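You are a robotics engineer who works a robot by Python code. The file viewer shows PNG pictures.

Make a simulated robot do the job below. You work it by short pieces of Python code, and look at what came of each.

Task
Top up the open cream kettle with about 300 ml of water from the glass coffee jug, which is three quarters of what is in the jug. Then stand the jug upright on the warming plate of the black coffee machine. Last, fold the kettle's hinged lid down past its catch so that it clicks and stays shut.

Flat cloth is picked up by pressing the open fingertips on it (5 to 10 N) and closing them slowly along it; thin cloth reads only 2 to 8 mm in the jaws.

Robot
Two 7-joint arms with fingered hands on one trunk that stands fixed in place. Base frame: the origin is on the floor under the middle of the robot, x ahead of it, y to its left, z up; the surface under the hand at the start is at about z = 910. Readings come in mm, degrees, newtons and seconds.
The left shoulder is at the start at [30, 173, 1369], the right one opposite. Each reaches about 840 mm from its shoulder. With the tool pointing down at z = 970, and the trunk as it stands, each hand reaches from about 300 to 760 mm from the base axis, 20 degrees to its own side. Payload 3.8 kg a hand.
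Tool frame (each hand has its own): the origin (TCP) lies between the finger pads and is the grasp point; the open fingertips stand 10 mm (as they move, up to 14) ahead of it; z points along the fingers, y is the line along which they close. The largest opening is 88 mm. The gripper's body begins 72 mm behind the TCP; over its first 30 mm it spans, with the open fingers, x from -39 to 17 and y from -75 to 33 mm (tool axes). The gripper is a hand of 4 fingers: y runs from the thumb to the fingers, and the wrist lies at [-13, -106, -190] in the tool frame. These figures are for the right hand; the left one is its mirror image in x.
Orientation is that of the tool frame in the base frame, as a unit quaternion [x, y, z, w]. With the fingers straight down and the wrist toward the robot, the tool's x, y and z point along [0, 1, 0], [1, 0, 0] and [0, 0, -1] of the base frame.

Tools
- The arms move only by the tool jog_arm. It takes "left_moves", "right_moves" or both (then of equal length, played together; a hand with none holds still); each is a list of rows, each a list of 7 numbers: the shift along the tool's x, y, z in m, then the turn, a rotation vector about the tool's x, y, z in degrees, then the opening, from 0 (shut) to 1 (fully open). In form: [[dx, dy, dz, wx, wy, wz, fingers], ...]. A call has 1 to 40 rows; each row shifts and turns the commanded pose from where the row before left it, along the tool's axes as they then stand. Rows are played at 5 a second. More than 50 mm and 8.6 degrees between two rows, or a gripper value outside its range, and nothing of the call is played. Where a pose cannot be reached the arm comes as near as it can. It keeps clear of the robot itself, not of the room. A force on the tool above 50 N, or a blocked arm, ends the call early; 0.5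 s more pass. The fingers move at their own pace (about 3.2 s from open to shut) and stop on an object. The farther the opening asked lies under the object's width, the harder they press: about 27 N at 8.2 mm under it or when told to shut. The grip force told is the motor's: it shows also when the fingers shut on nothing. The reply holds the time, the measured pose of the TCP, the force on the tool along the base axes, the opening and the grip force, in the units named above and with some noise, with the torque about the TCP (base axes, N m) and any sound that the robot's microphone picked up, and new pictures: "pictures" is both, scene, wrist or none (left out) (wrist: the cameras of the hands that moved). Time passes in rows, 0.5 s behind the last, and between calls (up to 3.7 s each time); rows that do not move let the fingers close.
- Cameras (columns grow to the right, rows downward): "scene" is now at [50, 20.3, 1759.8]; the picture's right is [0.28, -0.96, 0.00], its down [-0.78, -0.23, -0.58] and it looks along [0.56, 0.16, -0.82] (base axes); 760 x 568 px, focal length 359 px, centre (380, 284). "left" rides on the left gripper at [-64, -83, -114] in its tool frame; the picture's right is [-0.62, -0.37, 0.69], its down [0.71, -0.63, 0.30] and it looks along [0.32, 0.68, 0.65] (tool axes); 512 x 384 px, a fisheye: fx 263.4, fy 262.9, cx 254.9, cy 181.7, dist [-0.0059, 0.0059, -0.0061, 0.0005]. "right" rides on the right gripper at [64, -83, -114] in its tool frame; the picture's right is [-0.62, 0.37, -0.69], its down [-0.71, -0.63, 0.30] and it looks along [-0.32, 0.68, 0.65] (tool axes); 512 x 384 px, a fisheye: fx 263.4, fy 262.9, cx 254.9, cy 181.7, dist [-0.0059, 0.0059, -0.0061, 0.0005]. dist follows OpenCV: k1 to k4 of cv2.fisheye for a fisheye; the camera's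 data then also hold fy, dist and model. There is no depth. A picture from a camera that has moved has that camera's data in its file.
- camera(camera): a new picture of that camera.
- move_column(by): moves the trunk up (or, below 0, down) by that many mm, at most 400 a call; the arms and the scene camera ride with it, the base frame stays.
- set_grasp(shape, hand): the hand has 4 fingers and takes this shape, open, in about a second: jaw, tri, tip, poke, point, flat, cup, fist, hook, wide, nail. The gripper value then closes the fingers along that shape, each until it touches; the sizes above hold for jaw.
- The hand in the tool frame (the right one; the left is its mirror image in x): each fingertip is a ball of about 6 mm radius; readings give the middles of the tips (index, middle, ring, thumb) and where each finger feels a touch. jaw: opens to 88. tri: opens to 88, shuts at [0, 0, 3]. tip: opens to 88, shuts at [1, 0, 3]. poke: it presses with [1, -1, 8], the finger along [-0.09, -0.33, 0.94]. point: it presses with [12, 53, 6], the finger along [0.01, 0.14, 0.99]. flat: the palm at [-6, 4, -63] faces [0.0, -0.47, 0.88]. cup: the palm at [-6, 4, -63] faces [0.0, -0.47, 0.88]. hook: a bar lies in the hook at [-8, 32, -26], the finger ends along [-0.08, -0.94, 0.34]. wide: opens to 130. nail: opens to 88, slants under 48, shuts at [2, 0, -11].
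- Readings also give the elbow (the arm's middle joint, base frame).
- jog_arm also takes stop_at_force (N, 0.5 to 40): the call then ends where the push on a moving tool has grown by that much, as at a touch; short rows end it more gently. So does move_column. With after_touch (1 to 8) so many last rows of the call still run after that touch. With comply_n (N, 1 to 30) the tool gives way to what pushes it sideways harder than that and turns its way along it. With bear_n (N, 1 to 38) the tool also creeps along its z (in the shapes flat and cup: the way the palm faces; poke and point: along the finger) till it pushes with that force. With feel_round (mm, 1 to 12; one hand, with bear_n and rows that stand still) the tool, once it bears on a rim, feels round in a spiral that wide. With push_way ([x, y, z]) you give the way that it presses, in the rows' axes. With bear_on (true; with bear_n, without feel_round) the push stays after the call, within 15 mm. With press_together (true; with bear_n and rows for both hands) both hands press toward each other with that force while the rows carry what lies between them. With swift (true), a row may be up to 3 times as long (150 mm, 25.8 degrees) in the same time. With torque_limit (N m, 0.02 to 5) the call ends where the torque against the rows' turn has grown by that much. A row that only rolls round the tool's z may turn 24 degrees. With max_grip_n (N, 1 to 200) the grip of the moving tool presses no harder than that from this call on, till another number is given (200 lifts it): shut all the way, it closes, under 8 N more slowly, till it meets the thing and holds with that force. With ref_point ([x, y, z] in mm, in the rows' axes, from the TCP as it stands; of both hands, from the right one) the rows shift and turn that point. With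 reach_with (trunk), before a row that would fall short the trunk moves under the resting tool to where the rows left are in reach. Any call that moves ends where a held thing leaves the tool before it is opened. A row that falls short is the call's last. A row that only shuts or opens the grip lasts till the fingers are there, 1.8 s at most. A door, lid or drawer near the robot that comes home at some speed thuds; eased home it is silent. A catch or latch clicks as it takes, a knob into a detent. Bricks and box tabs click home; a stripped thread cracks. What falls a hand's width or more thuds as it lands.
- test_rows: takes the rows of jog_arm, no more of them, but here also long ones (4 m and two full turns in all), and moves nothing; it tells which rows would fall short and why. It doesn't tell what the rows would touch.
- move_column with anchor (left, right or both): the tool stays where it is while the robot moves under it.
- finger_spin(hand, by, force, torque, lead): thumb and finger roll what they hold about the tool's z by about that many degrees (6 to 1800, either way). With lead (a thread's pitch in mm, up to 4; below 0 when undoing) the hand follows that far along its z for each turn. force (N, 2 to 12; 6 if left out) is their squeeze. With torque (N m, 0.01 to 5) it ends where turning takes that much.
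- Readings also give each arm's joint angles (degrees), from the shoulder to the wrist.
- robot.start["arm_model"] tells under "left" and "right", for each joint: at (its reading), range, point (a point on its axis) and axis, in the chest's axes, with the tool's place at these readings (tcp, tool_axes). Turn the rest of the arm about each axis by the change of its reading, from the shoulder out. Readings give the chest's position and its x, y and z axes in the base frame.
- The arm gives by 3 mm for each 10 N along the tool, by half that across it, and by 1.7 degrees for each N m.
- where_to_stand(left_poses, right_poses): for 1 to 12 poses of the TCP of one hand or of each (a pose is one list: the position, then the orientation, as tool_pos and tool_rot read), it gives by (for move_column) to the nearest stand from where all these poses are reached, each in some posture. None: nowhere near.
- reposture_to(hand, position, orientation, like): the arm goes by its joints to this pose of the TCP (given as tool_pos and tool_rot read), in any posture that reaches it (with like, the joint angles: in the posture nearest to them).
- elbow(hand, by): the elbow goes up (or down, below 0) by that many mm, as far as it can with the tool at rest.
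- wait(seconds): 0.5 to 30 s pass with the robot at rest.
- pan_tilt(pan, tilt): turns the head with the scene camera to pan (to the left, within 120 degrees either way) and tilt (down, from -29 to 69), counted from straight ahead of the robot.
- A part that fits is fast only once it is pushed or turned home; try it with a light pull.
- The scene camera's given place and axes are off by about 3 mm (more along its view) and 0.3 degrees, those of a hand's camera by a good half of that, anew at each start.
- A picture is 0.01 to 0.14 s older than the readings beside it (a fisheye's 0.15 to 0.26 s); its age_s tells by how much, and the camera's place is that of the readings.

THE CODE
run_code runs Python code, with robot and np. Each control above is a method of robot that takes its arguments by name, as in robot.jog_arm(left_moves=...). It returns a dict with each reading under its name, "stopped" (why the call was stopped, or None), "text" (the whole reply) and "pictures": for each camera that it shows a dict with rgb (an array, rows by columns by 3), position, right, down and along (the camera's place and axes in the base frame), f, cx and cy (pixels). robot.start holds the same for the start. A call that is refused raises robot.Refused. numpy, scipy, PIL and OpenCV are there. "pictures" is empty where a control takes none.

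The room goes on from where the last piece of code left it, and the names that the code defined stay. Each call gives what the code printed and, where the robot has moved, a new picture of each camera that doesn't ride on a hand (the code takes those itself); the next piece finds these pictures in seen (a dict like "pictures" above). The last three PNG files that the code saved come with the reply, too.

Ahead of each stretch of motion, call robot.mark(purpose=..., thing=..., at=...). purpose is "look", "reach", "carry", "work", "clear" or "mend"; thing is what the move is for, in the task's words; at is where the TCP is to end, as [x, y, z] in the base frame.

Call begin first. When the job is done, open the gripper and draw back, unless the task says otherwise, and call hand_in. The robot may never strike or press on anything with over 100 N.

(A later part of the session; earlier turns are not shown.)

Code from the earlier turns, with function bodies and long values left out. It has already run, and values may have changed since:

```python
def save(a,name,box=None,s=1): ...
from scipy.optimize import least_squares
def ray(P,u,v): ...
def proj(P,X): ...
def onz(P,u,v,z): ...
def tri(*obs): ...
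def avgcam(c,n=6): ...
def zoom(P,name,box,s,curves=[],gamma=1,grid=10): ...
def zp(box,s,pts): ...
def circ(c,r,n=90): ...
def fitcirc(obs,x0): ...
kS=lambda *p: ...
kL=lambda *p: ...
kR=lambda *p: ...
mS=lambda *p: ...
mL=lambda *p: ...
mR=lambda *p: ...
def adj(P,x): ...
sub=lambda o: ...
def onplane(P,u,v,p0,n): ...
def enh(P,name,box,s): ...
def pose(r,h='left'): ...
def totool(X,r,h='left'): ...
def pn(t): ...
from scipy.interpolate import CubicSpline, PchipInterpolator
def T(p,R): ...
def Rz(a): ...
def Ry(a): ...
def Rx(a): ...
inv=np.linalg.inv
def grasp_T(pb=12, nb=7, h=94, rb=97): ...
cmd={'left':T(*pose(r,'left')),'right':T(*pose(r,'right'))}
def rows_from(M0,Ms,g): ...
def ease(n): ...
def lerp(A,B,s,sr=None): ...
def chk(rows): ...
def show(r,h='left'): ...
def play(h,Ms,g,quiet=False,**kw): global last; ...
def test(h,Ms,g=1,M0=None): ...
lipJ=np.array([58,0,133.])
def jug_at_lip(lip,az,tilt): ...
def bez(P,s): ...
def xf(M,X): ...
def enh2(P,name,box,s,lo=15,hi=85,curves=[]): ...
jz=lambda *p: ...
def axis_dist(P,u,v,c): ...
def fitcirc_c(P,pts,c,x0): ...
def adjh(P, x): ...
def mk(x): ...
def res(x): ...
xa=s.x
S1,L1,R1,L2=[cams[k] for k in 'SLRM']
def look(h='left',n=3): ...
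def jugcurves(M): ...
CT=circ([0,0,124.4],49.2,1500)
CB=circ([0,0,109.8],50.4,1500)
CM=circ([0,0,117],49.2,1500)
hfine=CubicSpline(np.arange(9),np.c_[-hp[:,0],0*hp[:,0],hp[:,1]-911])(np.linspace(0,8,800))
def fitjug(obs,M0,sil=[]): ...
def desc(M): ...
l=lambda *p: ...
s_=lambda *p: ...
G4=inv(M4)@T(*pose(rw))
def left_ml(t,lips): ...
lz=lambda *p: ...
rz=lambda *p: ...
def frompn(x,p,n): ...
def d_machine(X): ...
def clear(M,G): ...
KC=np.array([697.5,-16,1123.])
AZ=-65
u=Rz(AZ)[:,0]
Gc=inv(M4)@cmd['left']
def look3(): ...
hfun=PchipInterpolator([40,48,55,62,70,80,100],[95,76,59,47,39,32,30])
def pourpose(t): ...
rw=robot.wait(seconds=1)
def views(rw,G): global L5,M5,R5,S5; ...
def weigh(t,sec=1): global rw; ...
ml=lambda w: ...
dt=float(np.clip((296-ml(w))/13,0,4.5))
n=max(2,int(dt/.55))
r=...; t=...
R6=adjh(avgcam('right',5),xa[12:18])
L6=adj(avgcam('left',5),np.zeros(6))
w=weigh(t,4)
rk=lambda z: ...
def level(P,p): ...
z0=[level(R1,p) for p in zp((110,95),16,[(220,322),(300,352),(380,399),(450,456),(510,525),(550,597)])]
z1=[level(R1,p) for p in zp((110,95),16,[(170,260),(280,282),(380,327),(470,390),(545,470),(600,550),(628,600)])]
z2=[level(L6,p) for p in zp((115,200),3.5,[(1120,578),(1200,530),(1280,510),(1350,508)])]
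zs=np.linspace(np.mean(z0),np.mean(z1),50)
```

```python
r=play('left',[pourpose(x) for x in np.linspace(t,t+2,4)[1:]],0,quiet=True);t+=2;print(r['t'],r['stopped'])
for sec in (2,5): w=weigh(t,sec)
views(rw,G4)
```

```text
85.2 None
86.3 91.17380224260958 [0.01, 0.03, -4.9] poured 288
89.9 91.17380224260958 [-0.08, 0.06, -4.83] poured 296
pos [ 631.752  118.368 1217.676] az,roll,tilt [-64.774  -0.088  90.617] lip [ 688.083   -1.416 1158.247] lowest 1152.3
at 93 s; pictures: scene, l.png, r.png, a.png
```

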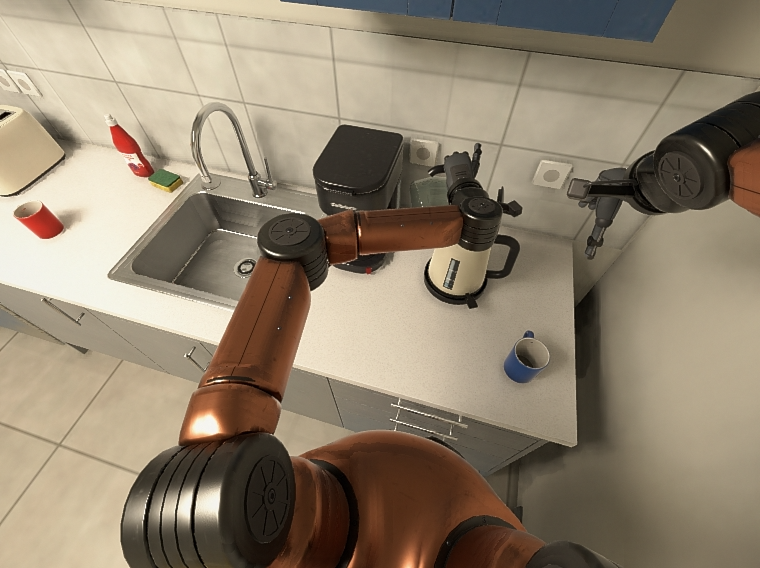

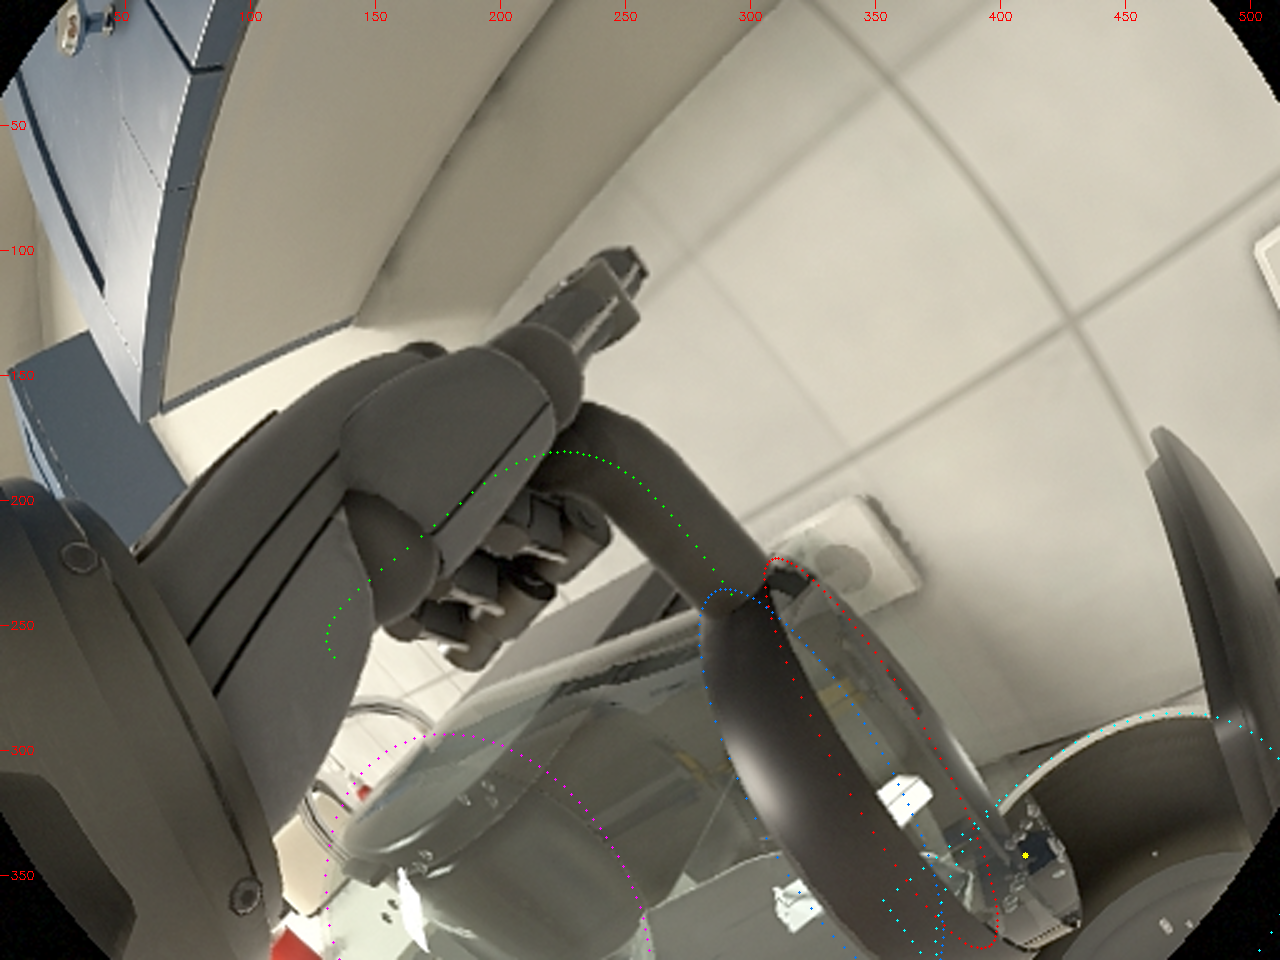

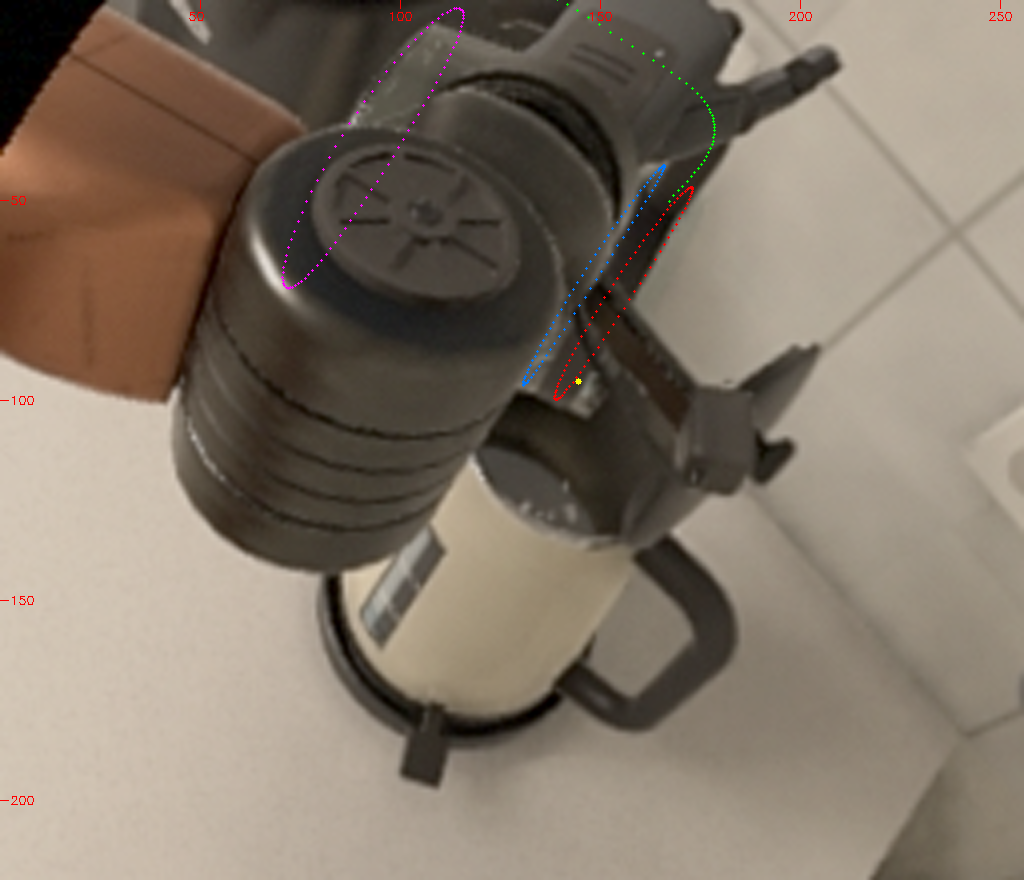

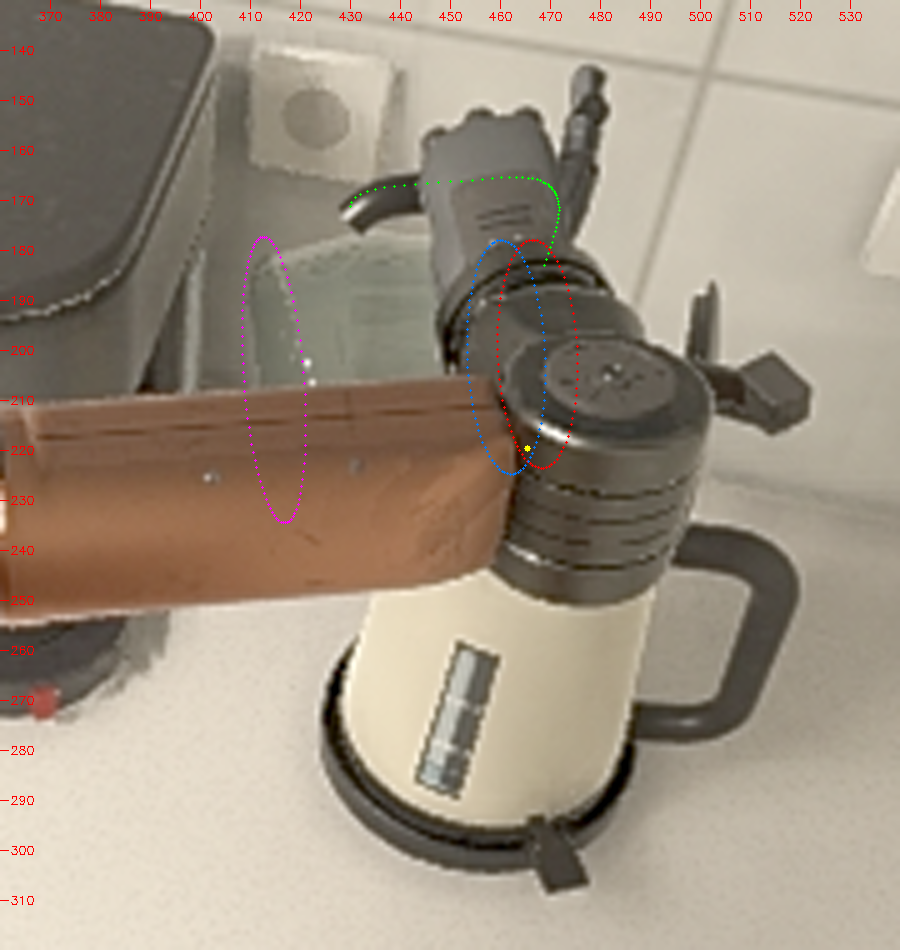

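```python
def lip_of(t): return KC-np.interp(t,[48,70],[22,18])*u+[0,0,float(hfun(t))]
AZP=-60
endlip=np.array([552,283,963])+Rz(AZP)@lipJ
keys=[(0,*lip_of(t),t,AZ),(4,*lip_of(82),82,AZ),(9,*(lip_of(62)+[0,0,6]),62,AZ),(13,672,14,1200,45,AZ),(18,615,55,1215,25,-64),(24,562,135,1185,8,-62),(30,568,212,1118,1,-60.3),(35,*endlip,0,AZP)]
K=np.array(keys);sp=CubicSpline(K[:,0],K[:,1:],bc_type='clamped')
Mj=[jug_at_lip(v[:3],v[4],v[3]) for v in sp(np.arange(1,36))]
cl=[clear(M,G4) for M in Mj];Ms=[M@Gc for M in Mj]
print(cl,chk(rows_from(cmd['left'],Ms,0)))
tr=robot.test_rows(left_moves=rows_from(cmd['left'],Ms+[T([721,285,960],Rz(AZP))@Gc],0))['text'];print(tr)
assert min(c_[0] for c_ in cl)>15 and min(c_[1] for c_ in cl)>15 and 'every row' in tr
robot.mark(purpose='carry',thing='glass coffee jug',at=(T([721,285,948],Rz(AZP))@Gc)[:3,3].tolist())
r=play('left',Ms,0,quiet=True);print(r['stopped'])
rw=robot.wait(seconds=3);show(rw)
L7,S7,R7=look3();M7=T(*pose(rw))@inv(G4);desc(M7)
PL=np.array([720.6,285.4,948.])
zoom(L7,'l.png',(0,0,512,384),2.5,jugcurves(M7)+[circ(PL,67.5)],gamma=0.6,grid=50)
zoom(S7,'a.png',(270,200,410,330),8,jugcurves(M7),gamma=0.7)
zoom(L7,'b.png',(115,150,430,384),4,gamma=0.6)
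```

```text
[(50, 32), (49, 30), (46, 28), (44, 26), (41, 24), (39, 23), (37, 22), (35, 22), (33, 22), (32, 24), (31, 25), (30, 28), (30, 33), (31, 39), (33, 46), (37, 55), (41, 65), (45, 76), (48, 88), (51, 100), (53, 112), (55, 123), (56, 134), (56, 144), (55, 154), (52, 162), (50, 169), (47, 176), (43, 181), (40, 186), (36, 189), (32, 191), (29, 193), (27, 193), (26, 194)] (35, np.float64(20.16061397432935), np.float64(4.259312939001674))
every row is in reach
left fingertips at the last pose, as now bent (base frame): [[665.0, 355.0, 1059.0], [663.0, 354.0, 1045.0], [667.0, 352.0, 1030.0], [690.0, 399.0, 1093.0]]
None
t 103.9 stopped None
   left_tool_pos: [548.4, 342.5, 1064.8]
   left_tool_rot: [0.058, 0.64, -0.141, 0.753]
   left_force: [0.2, -0.8, -4.8]
   left_mean force: [0.11, 0.01, -4.86]
   left_ft_torque: [0.29, -0.05, 0.02]
   left_opening: 0.1
   left_grip_force: 26.8
   left_shape: hook
   left_fingertips: [[-6.0, -7.3, -53.1], [7.8, -6.2, -56.4], [23.0, -4.7, -56.9], [-42.3, 39.7, -35.1]]
   left_touch: [[-7.3, -4.3, -49.2], [7.9, -1.3, -55.9], [24.8, 15.0, -54.5], [-20.6, 2.7, -53.7]]
   left_joint angles: [80.0, 103.7, 52.4, 94.4, -60.2, -62.4, 41.5]
   left_elbow: [109.0, 418.2, 1173.7]
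   chest position: [0.5, 0.0, 1367.1]
pos [549.567 281.065 963.499] az,roll,tilt [-59.973  -0.445  -0.453] lip [ 578.961  232.279 1096.95 ] lowest 961.9
at 104 s; pictures: scene, l.png, a.png, b.png
```

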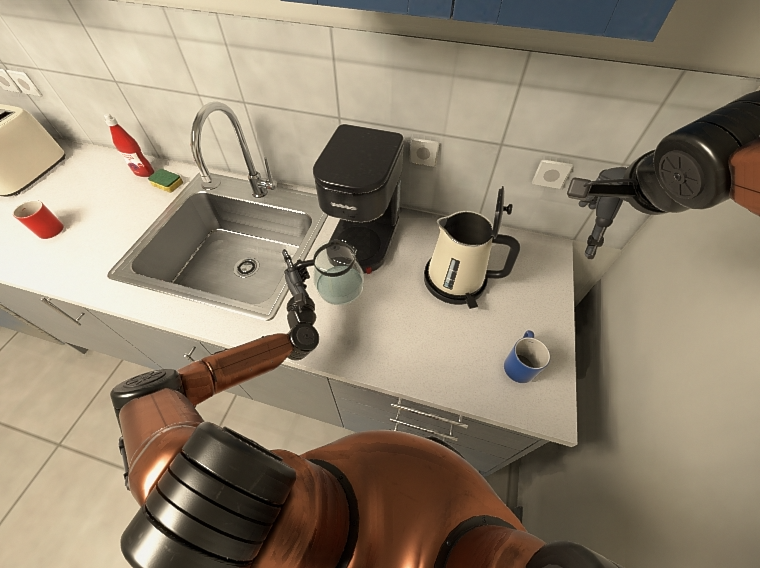

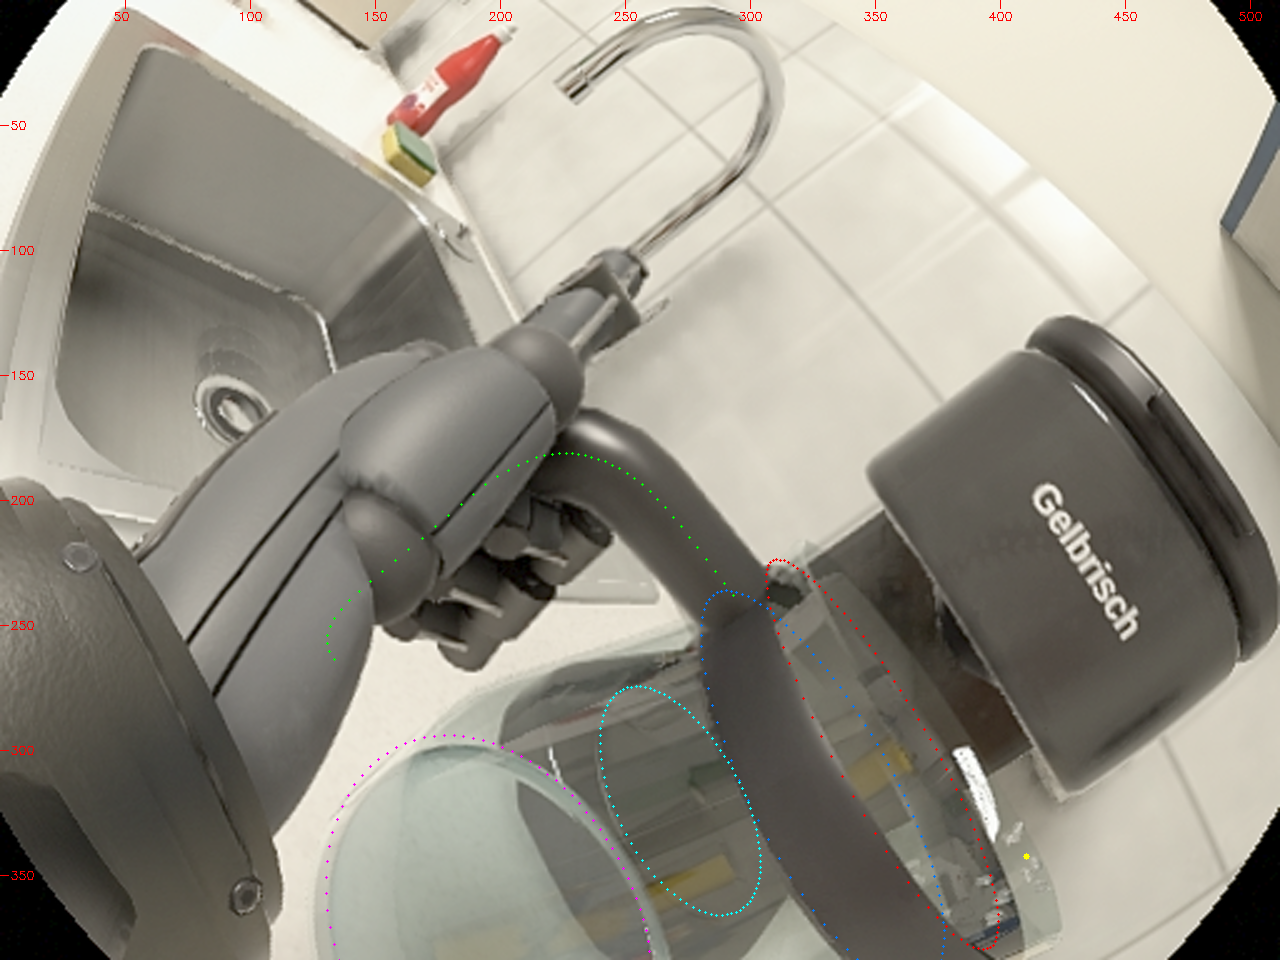

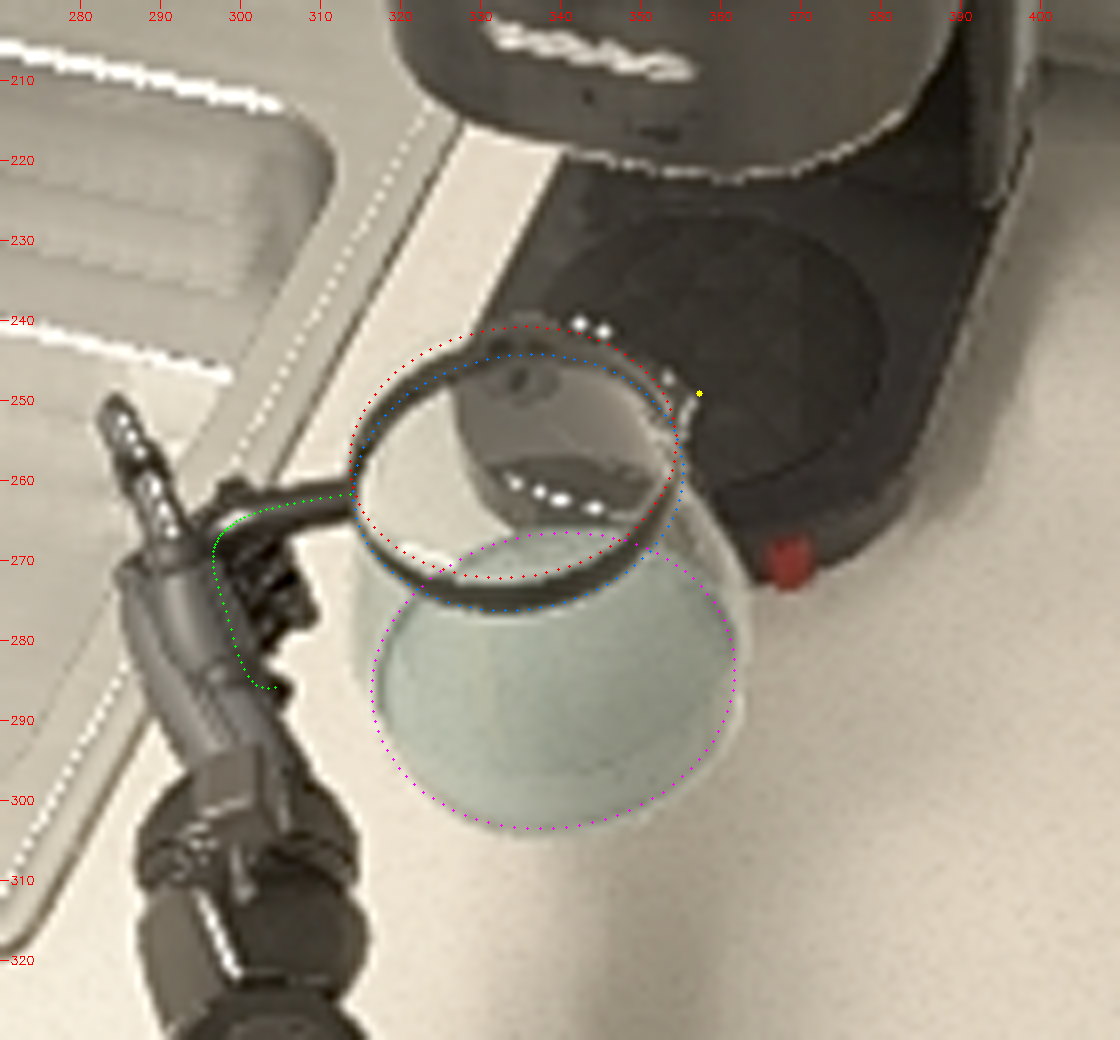

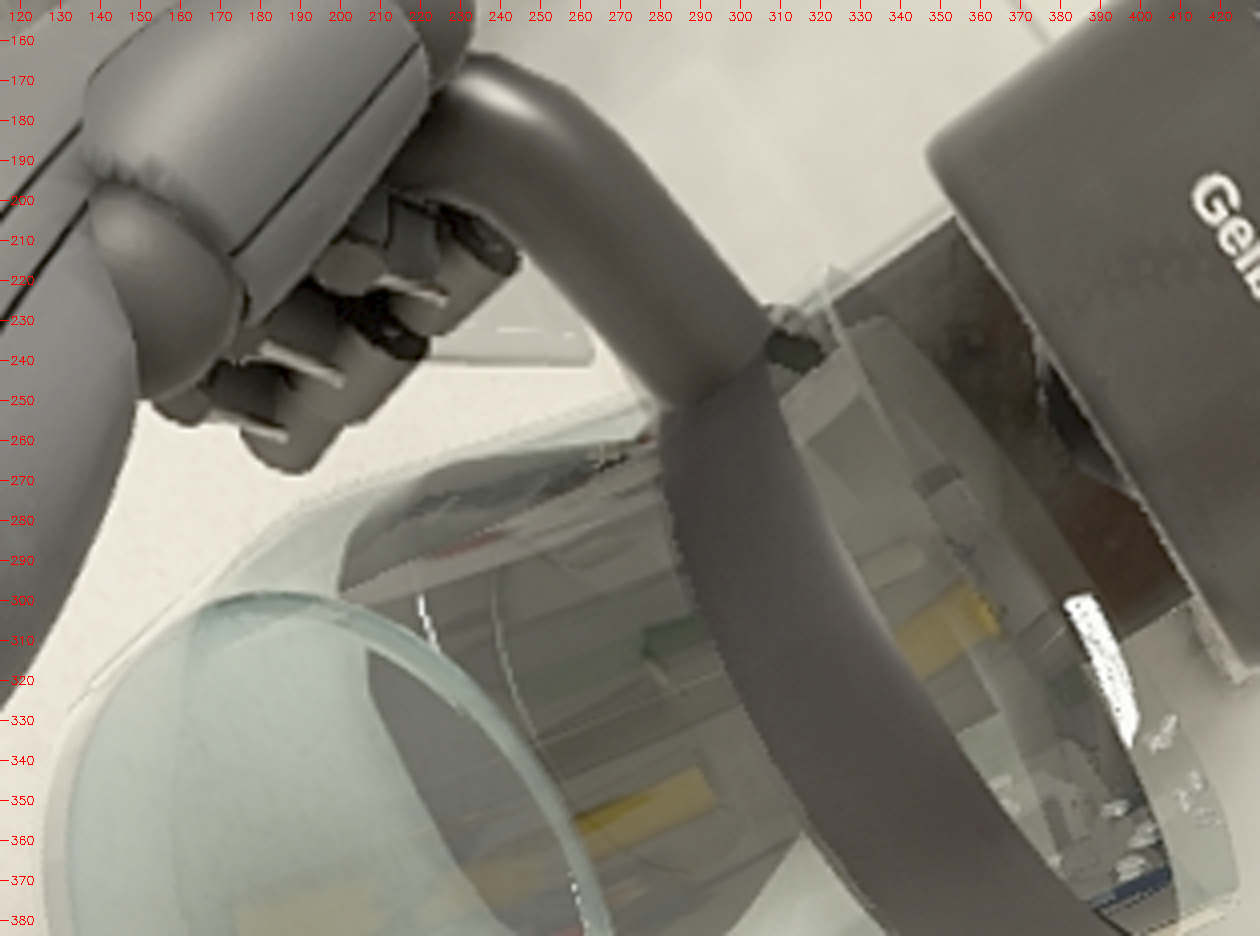

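```python
s_=lambda *p:zp((270,200),8,p)
obs=[(L7,CT,l((785,306),(1135,760),(1165,850),(1176,910),(1095,912),(1020,830),(950,735),(880,630),(820,510),(780,415)),1),
(L7,CB,l((660,450),(675,545),(715,655),(770,760),(830,860),(880,930)),1),
(L7,hfine,l((705,340),(640,258),(580,185),(520,134)),.5),
(S7,CM,s_((358,465),(400,392),(470,355),(400,565),(505,598),(600,575),(660,520)),1.5),
(S7,hfine,s_((335,498),(280,510)),1.5)]
sil=[(L7,l((620,398),(500,428),(380,465),(290,510),(200,585),(100,675),(50,780),(42,870)),1),(S7,s_((352,640),(400,765),(540,838),(680,790),(755,640)),.5)]
M8,e=fitjug(obs,M7,sil);print(e);desc(M8)
print('water',fitcirc([(L7,l((280,590),(200,607),(130,672),(80,765),(66,860),(380,615),(470,690),(550,790),(610,925)))],[550,281,972,59]))
wp=l((280,590),(200,607),(130,672),(80,765),(66,860),(380,615),(470,690),(550,790),(610,925))
for z in (968,970,972,974,976):
    X=np.array([onz(L7,*p,z) for p in wp]);s=least_squares(lambda x:np.hypot(*(X[:,:2]-x[:2]).T)-x[2],[550,281,60]);print(z,s.x)
for p in l((1048,440),(1075,475)): print('cone',axis_dist(L7,*p,PL[:2]))
zoom(L7,'l.png',(190,250,330,384),8,[circ(PL,67.5,40),circ(PL+[2,0,-4],67.5,40)],gamma=0.7)
zoom(L2,'a.png',(170,110,300,260),7,[circ(PL,67.5,40),circ(PL+[2,0,-4],67.5,40)],gamma=0.45)
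```

```text
[-1.3  0.  -0.   1.2 -0.6 -0.9 -0.5  0.9  0.6  0.8 -1.1 -0.   0.1 -0.4  0.7  2.2  0.1 -0.2  0.1  0.8 -0.4  1.2  1.4 -2.  -1.3 -0.5 -0.1  0.2 -0.7 -0.9  1.
  1.3 -0.  -0.6  1.   1.3  1.5 -1.3 -0.8 -0.9 -1.2  1. ]
pos [543.7   274.928 965.972] az,roll,tilt [-65.091  -1.101  -2.384] lip [ 568.136  228.483 1101.245] lowest 962.4
water (array([ 406. ,  302.5, 1115.1,    0. ]), array([0., 0., 0., 0., 0., 0., 0., 0., 0.]))
968 [551.594 271.978  65.628]
970 [549.614 272.393  64.735]
972 [547.635 272.808  63.843]
974 [545.655 273.223  62.951]
976 [543.676 273.638  62.058]
cone (np.float64(0.7), np.float64(1096.6))
cone (np.float64(12.5), np.float64(1098.0))
at 104 s; pictures: l.png, a.png
```

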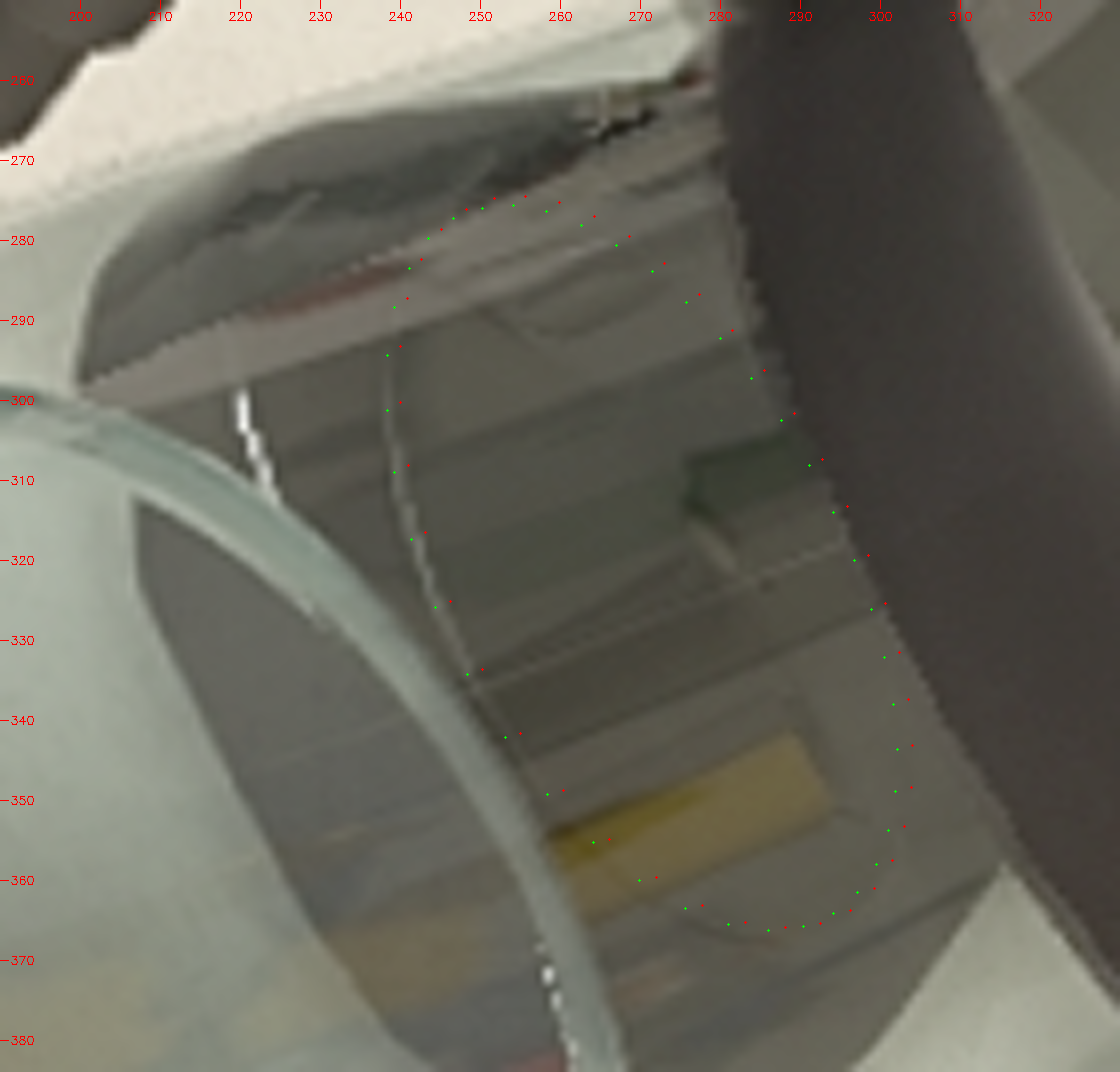

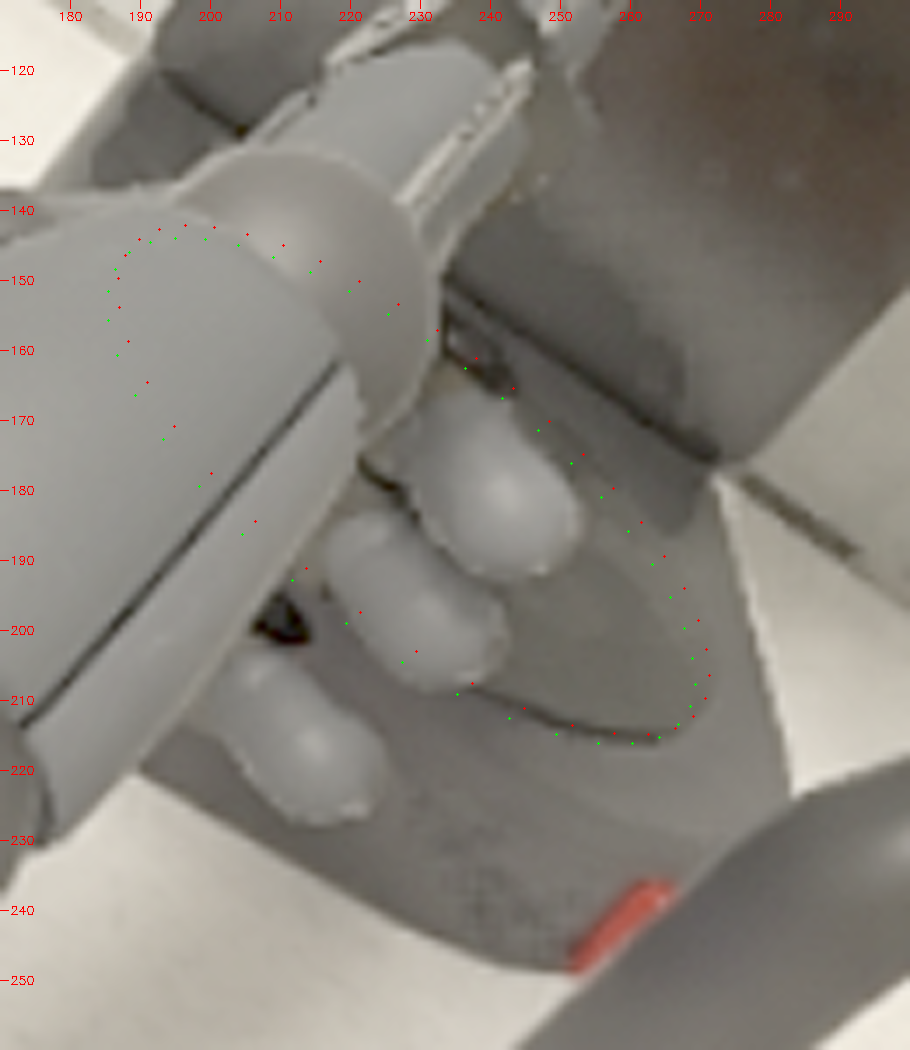

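```python
rimc=lambda M:[xf(M,circ([0,0,132.5],51))]
zoom(L7,'l.png',(115,150,430,384),4,jugcurves(M8)+rimc(M8),gamma=0.6)
zoom(S7,'a.png',(285,230,375,315),12,jugcurves(M8),gamma=0.7)
zoom(S7,'b.png',(285,230,375,315),12,gamma=0.7)
print(S7['position'],S1['position'],L7['position'],xf(T(*pose(rw)),[-64,-83,-114]))
```

```text
[  49.992   19.947 1759.571] [  49.492   19.547 1760.171] [ 406.   302.5 1115.1] [[ 407.563  302.736 1115.442]]
at 104 s; pictures: l.png, a.png, b.png
```

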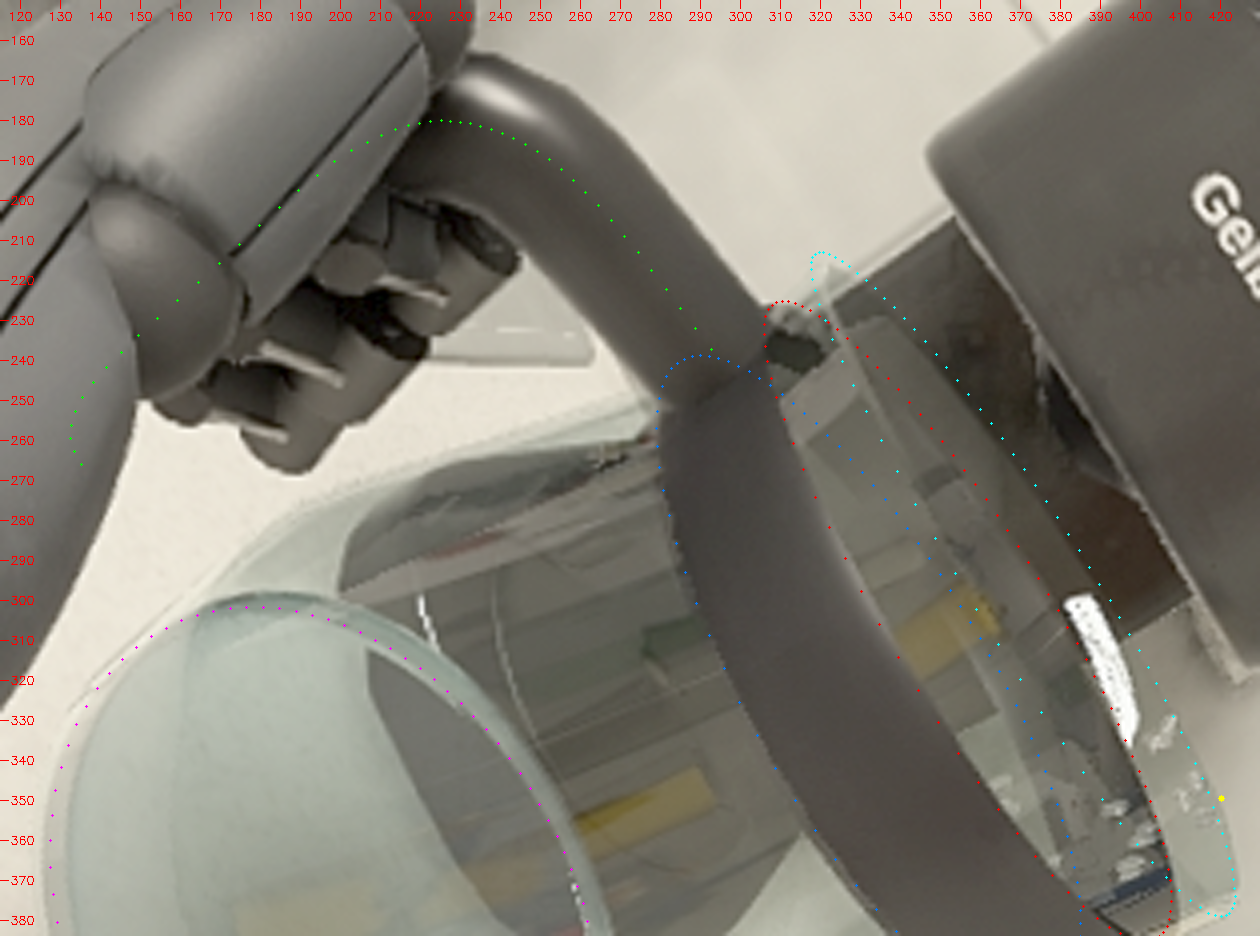

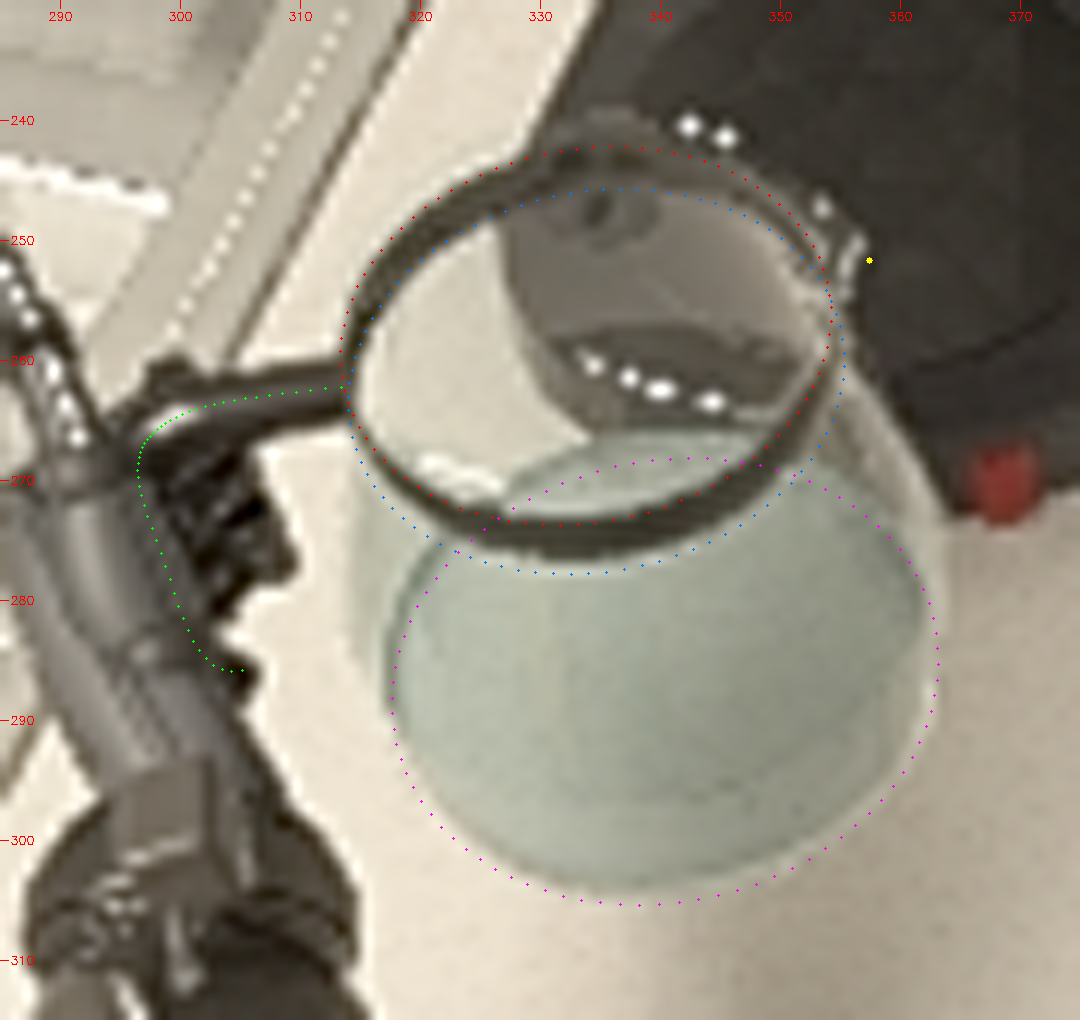

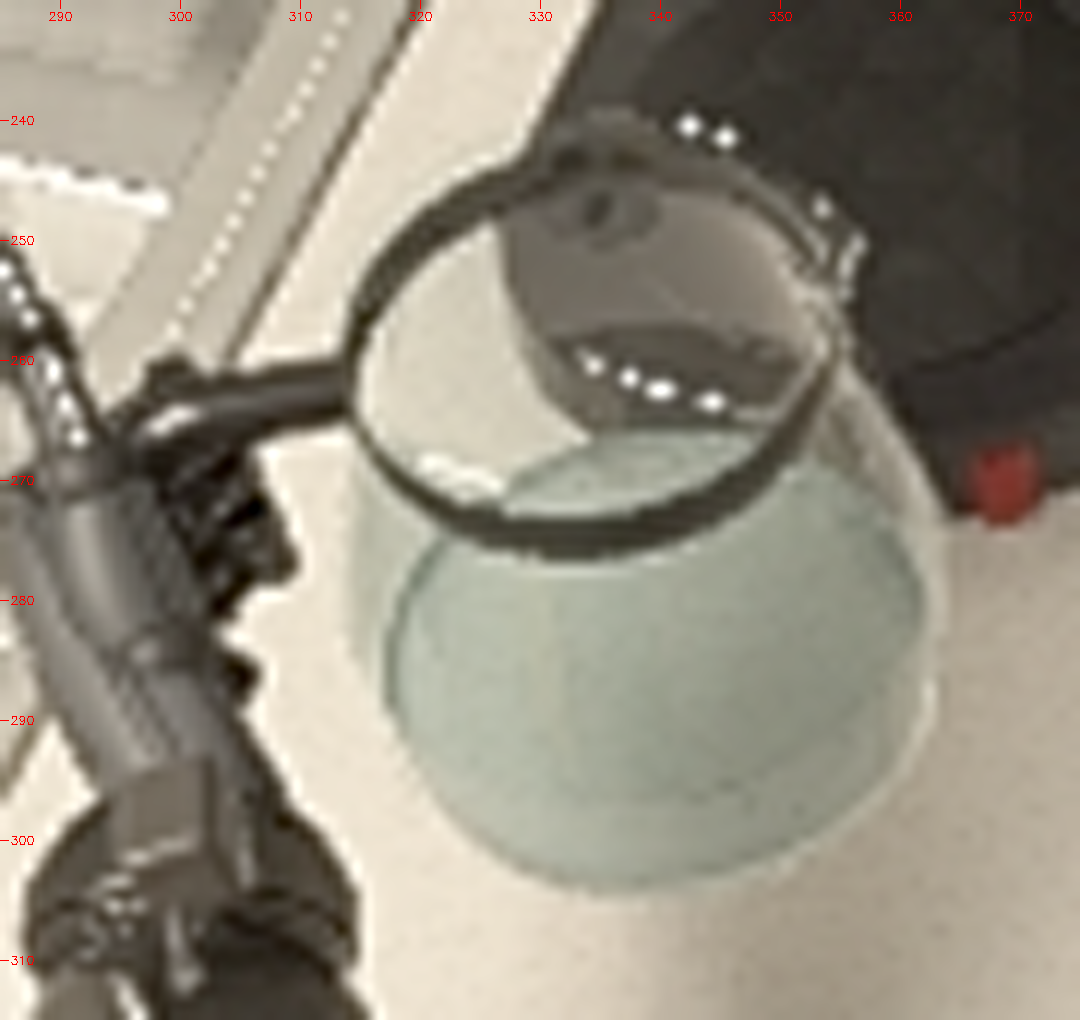

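```python
M9=lerp(M7,M8,.75);Gc2=inv(M9)@cmd['left'];G9=inv(M9)@T(*pose(rw))
PL=np.array([721.5,285,946.])
Mend=T(PL+[0,0,10],Rz(-62))
Mj=[]
for s in ease(17):
    q=min(1,s*4);q=1-(1-q)**2
    M=lerp(M9,Mend,s,q);M[2,3]=M9[2,3]+(Mend[2,3]-M9[2,3])*q;Mj.append(M)
Ms=[M@Gc2 for M in Mj]
print('cam',xf(Ms[-1],[-64,-83,-114]),'thumb',xf(Ms[-1],[[-49,40,-35],[-48,12,-55],[-45,-20,-75]]))
r=play('left',Ms,0,quiet=True);print(r['stopped'],r['left_force'],r['left_tool_pos'],Ms[-1][:3,3]);desc(T(*pose(r))@inv(G9))
assert abs(r['left_force'][0])<2.5 and r['left_force'][2]<-2.5
A=cmd['left'].copy()
r=play('left',[T(A[:3,3]-[0,0,2*i],A[:3,:3]) for i in range(1,10)],0,stop_at_force=4)
rw=robot.wait(seconds=1);show(rw)
L7,S7,R7=look3();M7=T(*pose(rw))@inv(G9);desc(M7)
zoom(L7,'l.png',(0,0,512,384),2.5,jugcurves(M7)+[circ(PL,67.5)],gamma=0.6,grid=50)
zoom(S7,'a.png',(290,170,410,290),8,jugcurves(M7),gamma=0.6)
zoom(R7,'r.png',(0,0,130,105),8,jugcurves(M7),gamma=0.6)
```

```text
cam [[ 584.714  303.627 1105.758]] thumb [[ 694.213  401.262 1097.236]
 [ 668.     379.117 1094.497]
 [ 641.04   352.925 1090.006]]
None [-0.7, 0.5, -5.4] [723.4, 347.5, 1058.8] [ 724.358  349.389 1056.906]
pos [722.268 285.168 956.946] az,roll,tilt [-61.98    0.06   -0.001] lip [ 749.391  233.904 1089.947] lowest 955.9
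t 109.8 stopped stopped in row 7 (left hand): the force on the tool changed by as much as was asked; the commanded pose now lies on the row's line, as far along as the tool got
   left_tool_pos: [721.7, 347.6, 1049.5]
   left_tool_rot: [0.062, 0.644, -0.117, 0.753]
   left_force: [-0.6, 0.0, -2.3]
   left_ft_torque: [0.23, -0.06, 0.01]
   left_opening: 0.1
   left_grip_force: 26.8
   left_shape: hook
   left_fingertips: [[-5.3, -6.5, -53.0], [7.8, -6.2, -56.4], [23.0, -4.7, -56.9], [-42.3, 39.7, -35.1]]
   left_touch: [[-8.0, -3.4, -50.5], [8.2, -1.6, -55.7], [24.1, 14.8, -54.8], [-20.2, 3.1, -54.0]]
   left_joint angles: [41.8, 110.4, 57.5, 35.1, -56.9, -49.6, 64.3]
   left_elbow: [271.5, 295.6, 1187.0]
   left joints allow a turn about the tool's z of: [0.0, -110.0]
   chest position: [-0.2, 0.6, 1369.0]
   stopped in row 7 (left hand): the force on the tool changed by as much as was asked; the commanded pose now lies on the row's line, as far along as the tool got
t 110.8 stopped None
   left_tool_pos: [721.9, 347.5, 1049.6]
   left_tool_rot: [0.062, 0.643, -0.117, 0.754]
   left_force: [-0.1, 0.4, -2.4]
   left_mean force: [-0.44, 0.29, -1.59]
   left_ft_torque: [0.22, -0.01, 0.0]
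   left_opening: 0.1
   left_grip_force: 26.9
   left_shape: hook
   left_fingertips: [[-5.3, -6.5, -53.0], [7.8, -6.2, -56.4], [23.0, -4.7, -56.9], [-42.3, 39.7, -35.1]]
   left_touch: [[-6.6, -2.7, -50.8], [7.8, -2.2, -56.5], [24.4, 15.3, -54.4], [-20.0, 3.0, -54.5]]
   left_joint angles: [41.8, 110.4, 57.5, 35.0, -56.9, -49.7, 64.4]
   left_elbow: [271.5, 295.6, 1187.0]
   chest position: [-0.0, 0.6, 1369.0]
pos [720.768 285.168 947.746] az,roll,tilt [-61.98    0.06   -0.001] lip [ 747.891  233.904 1080.747] lowest 946.7
at 111 s; pictures: scene, l.png, a.png, r.png
```

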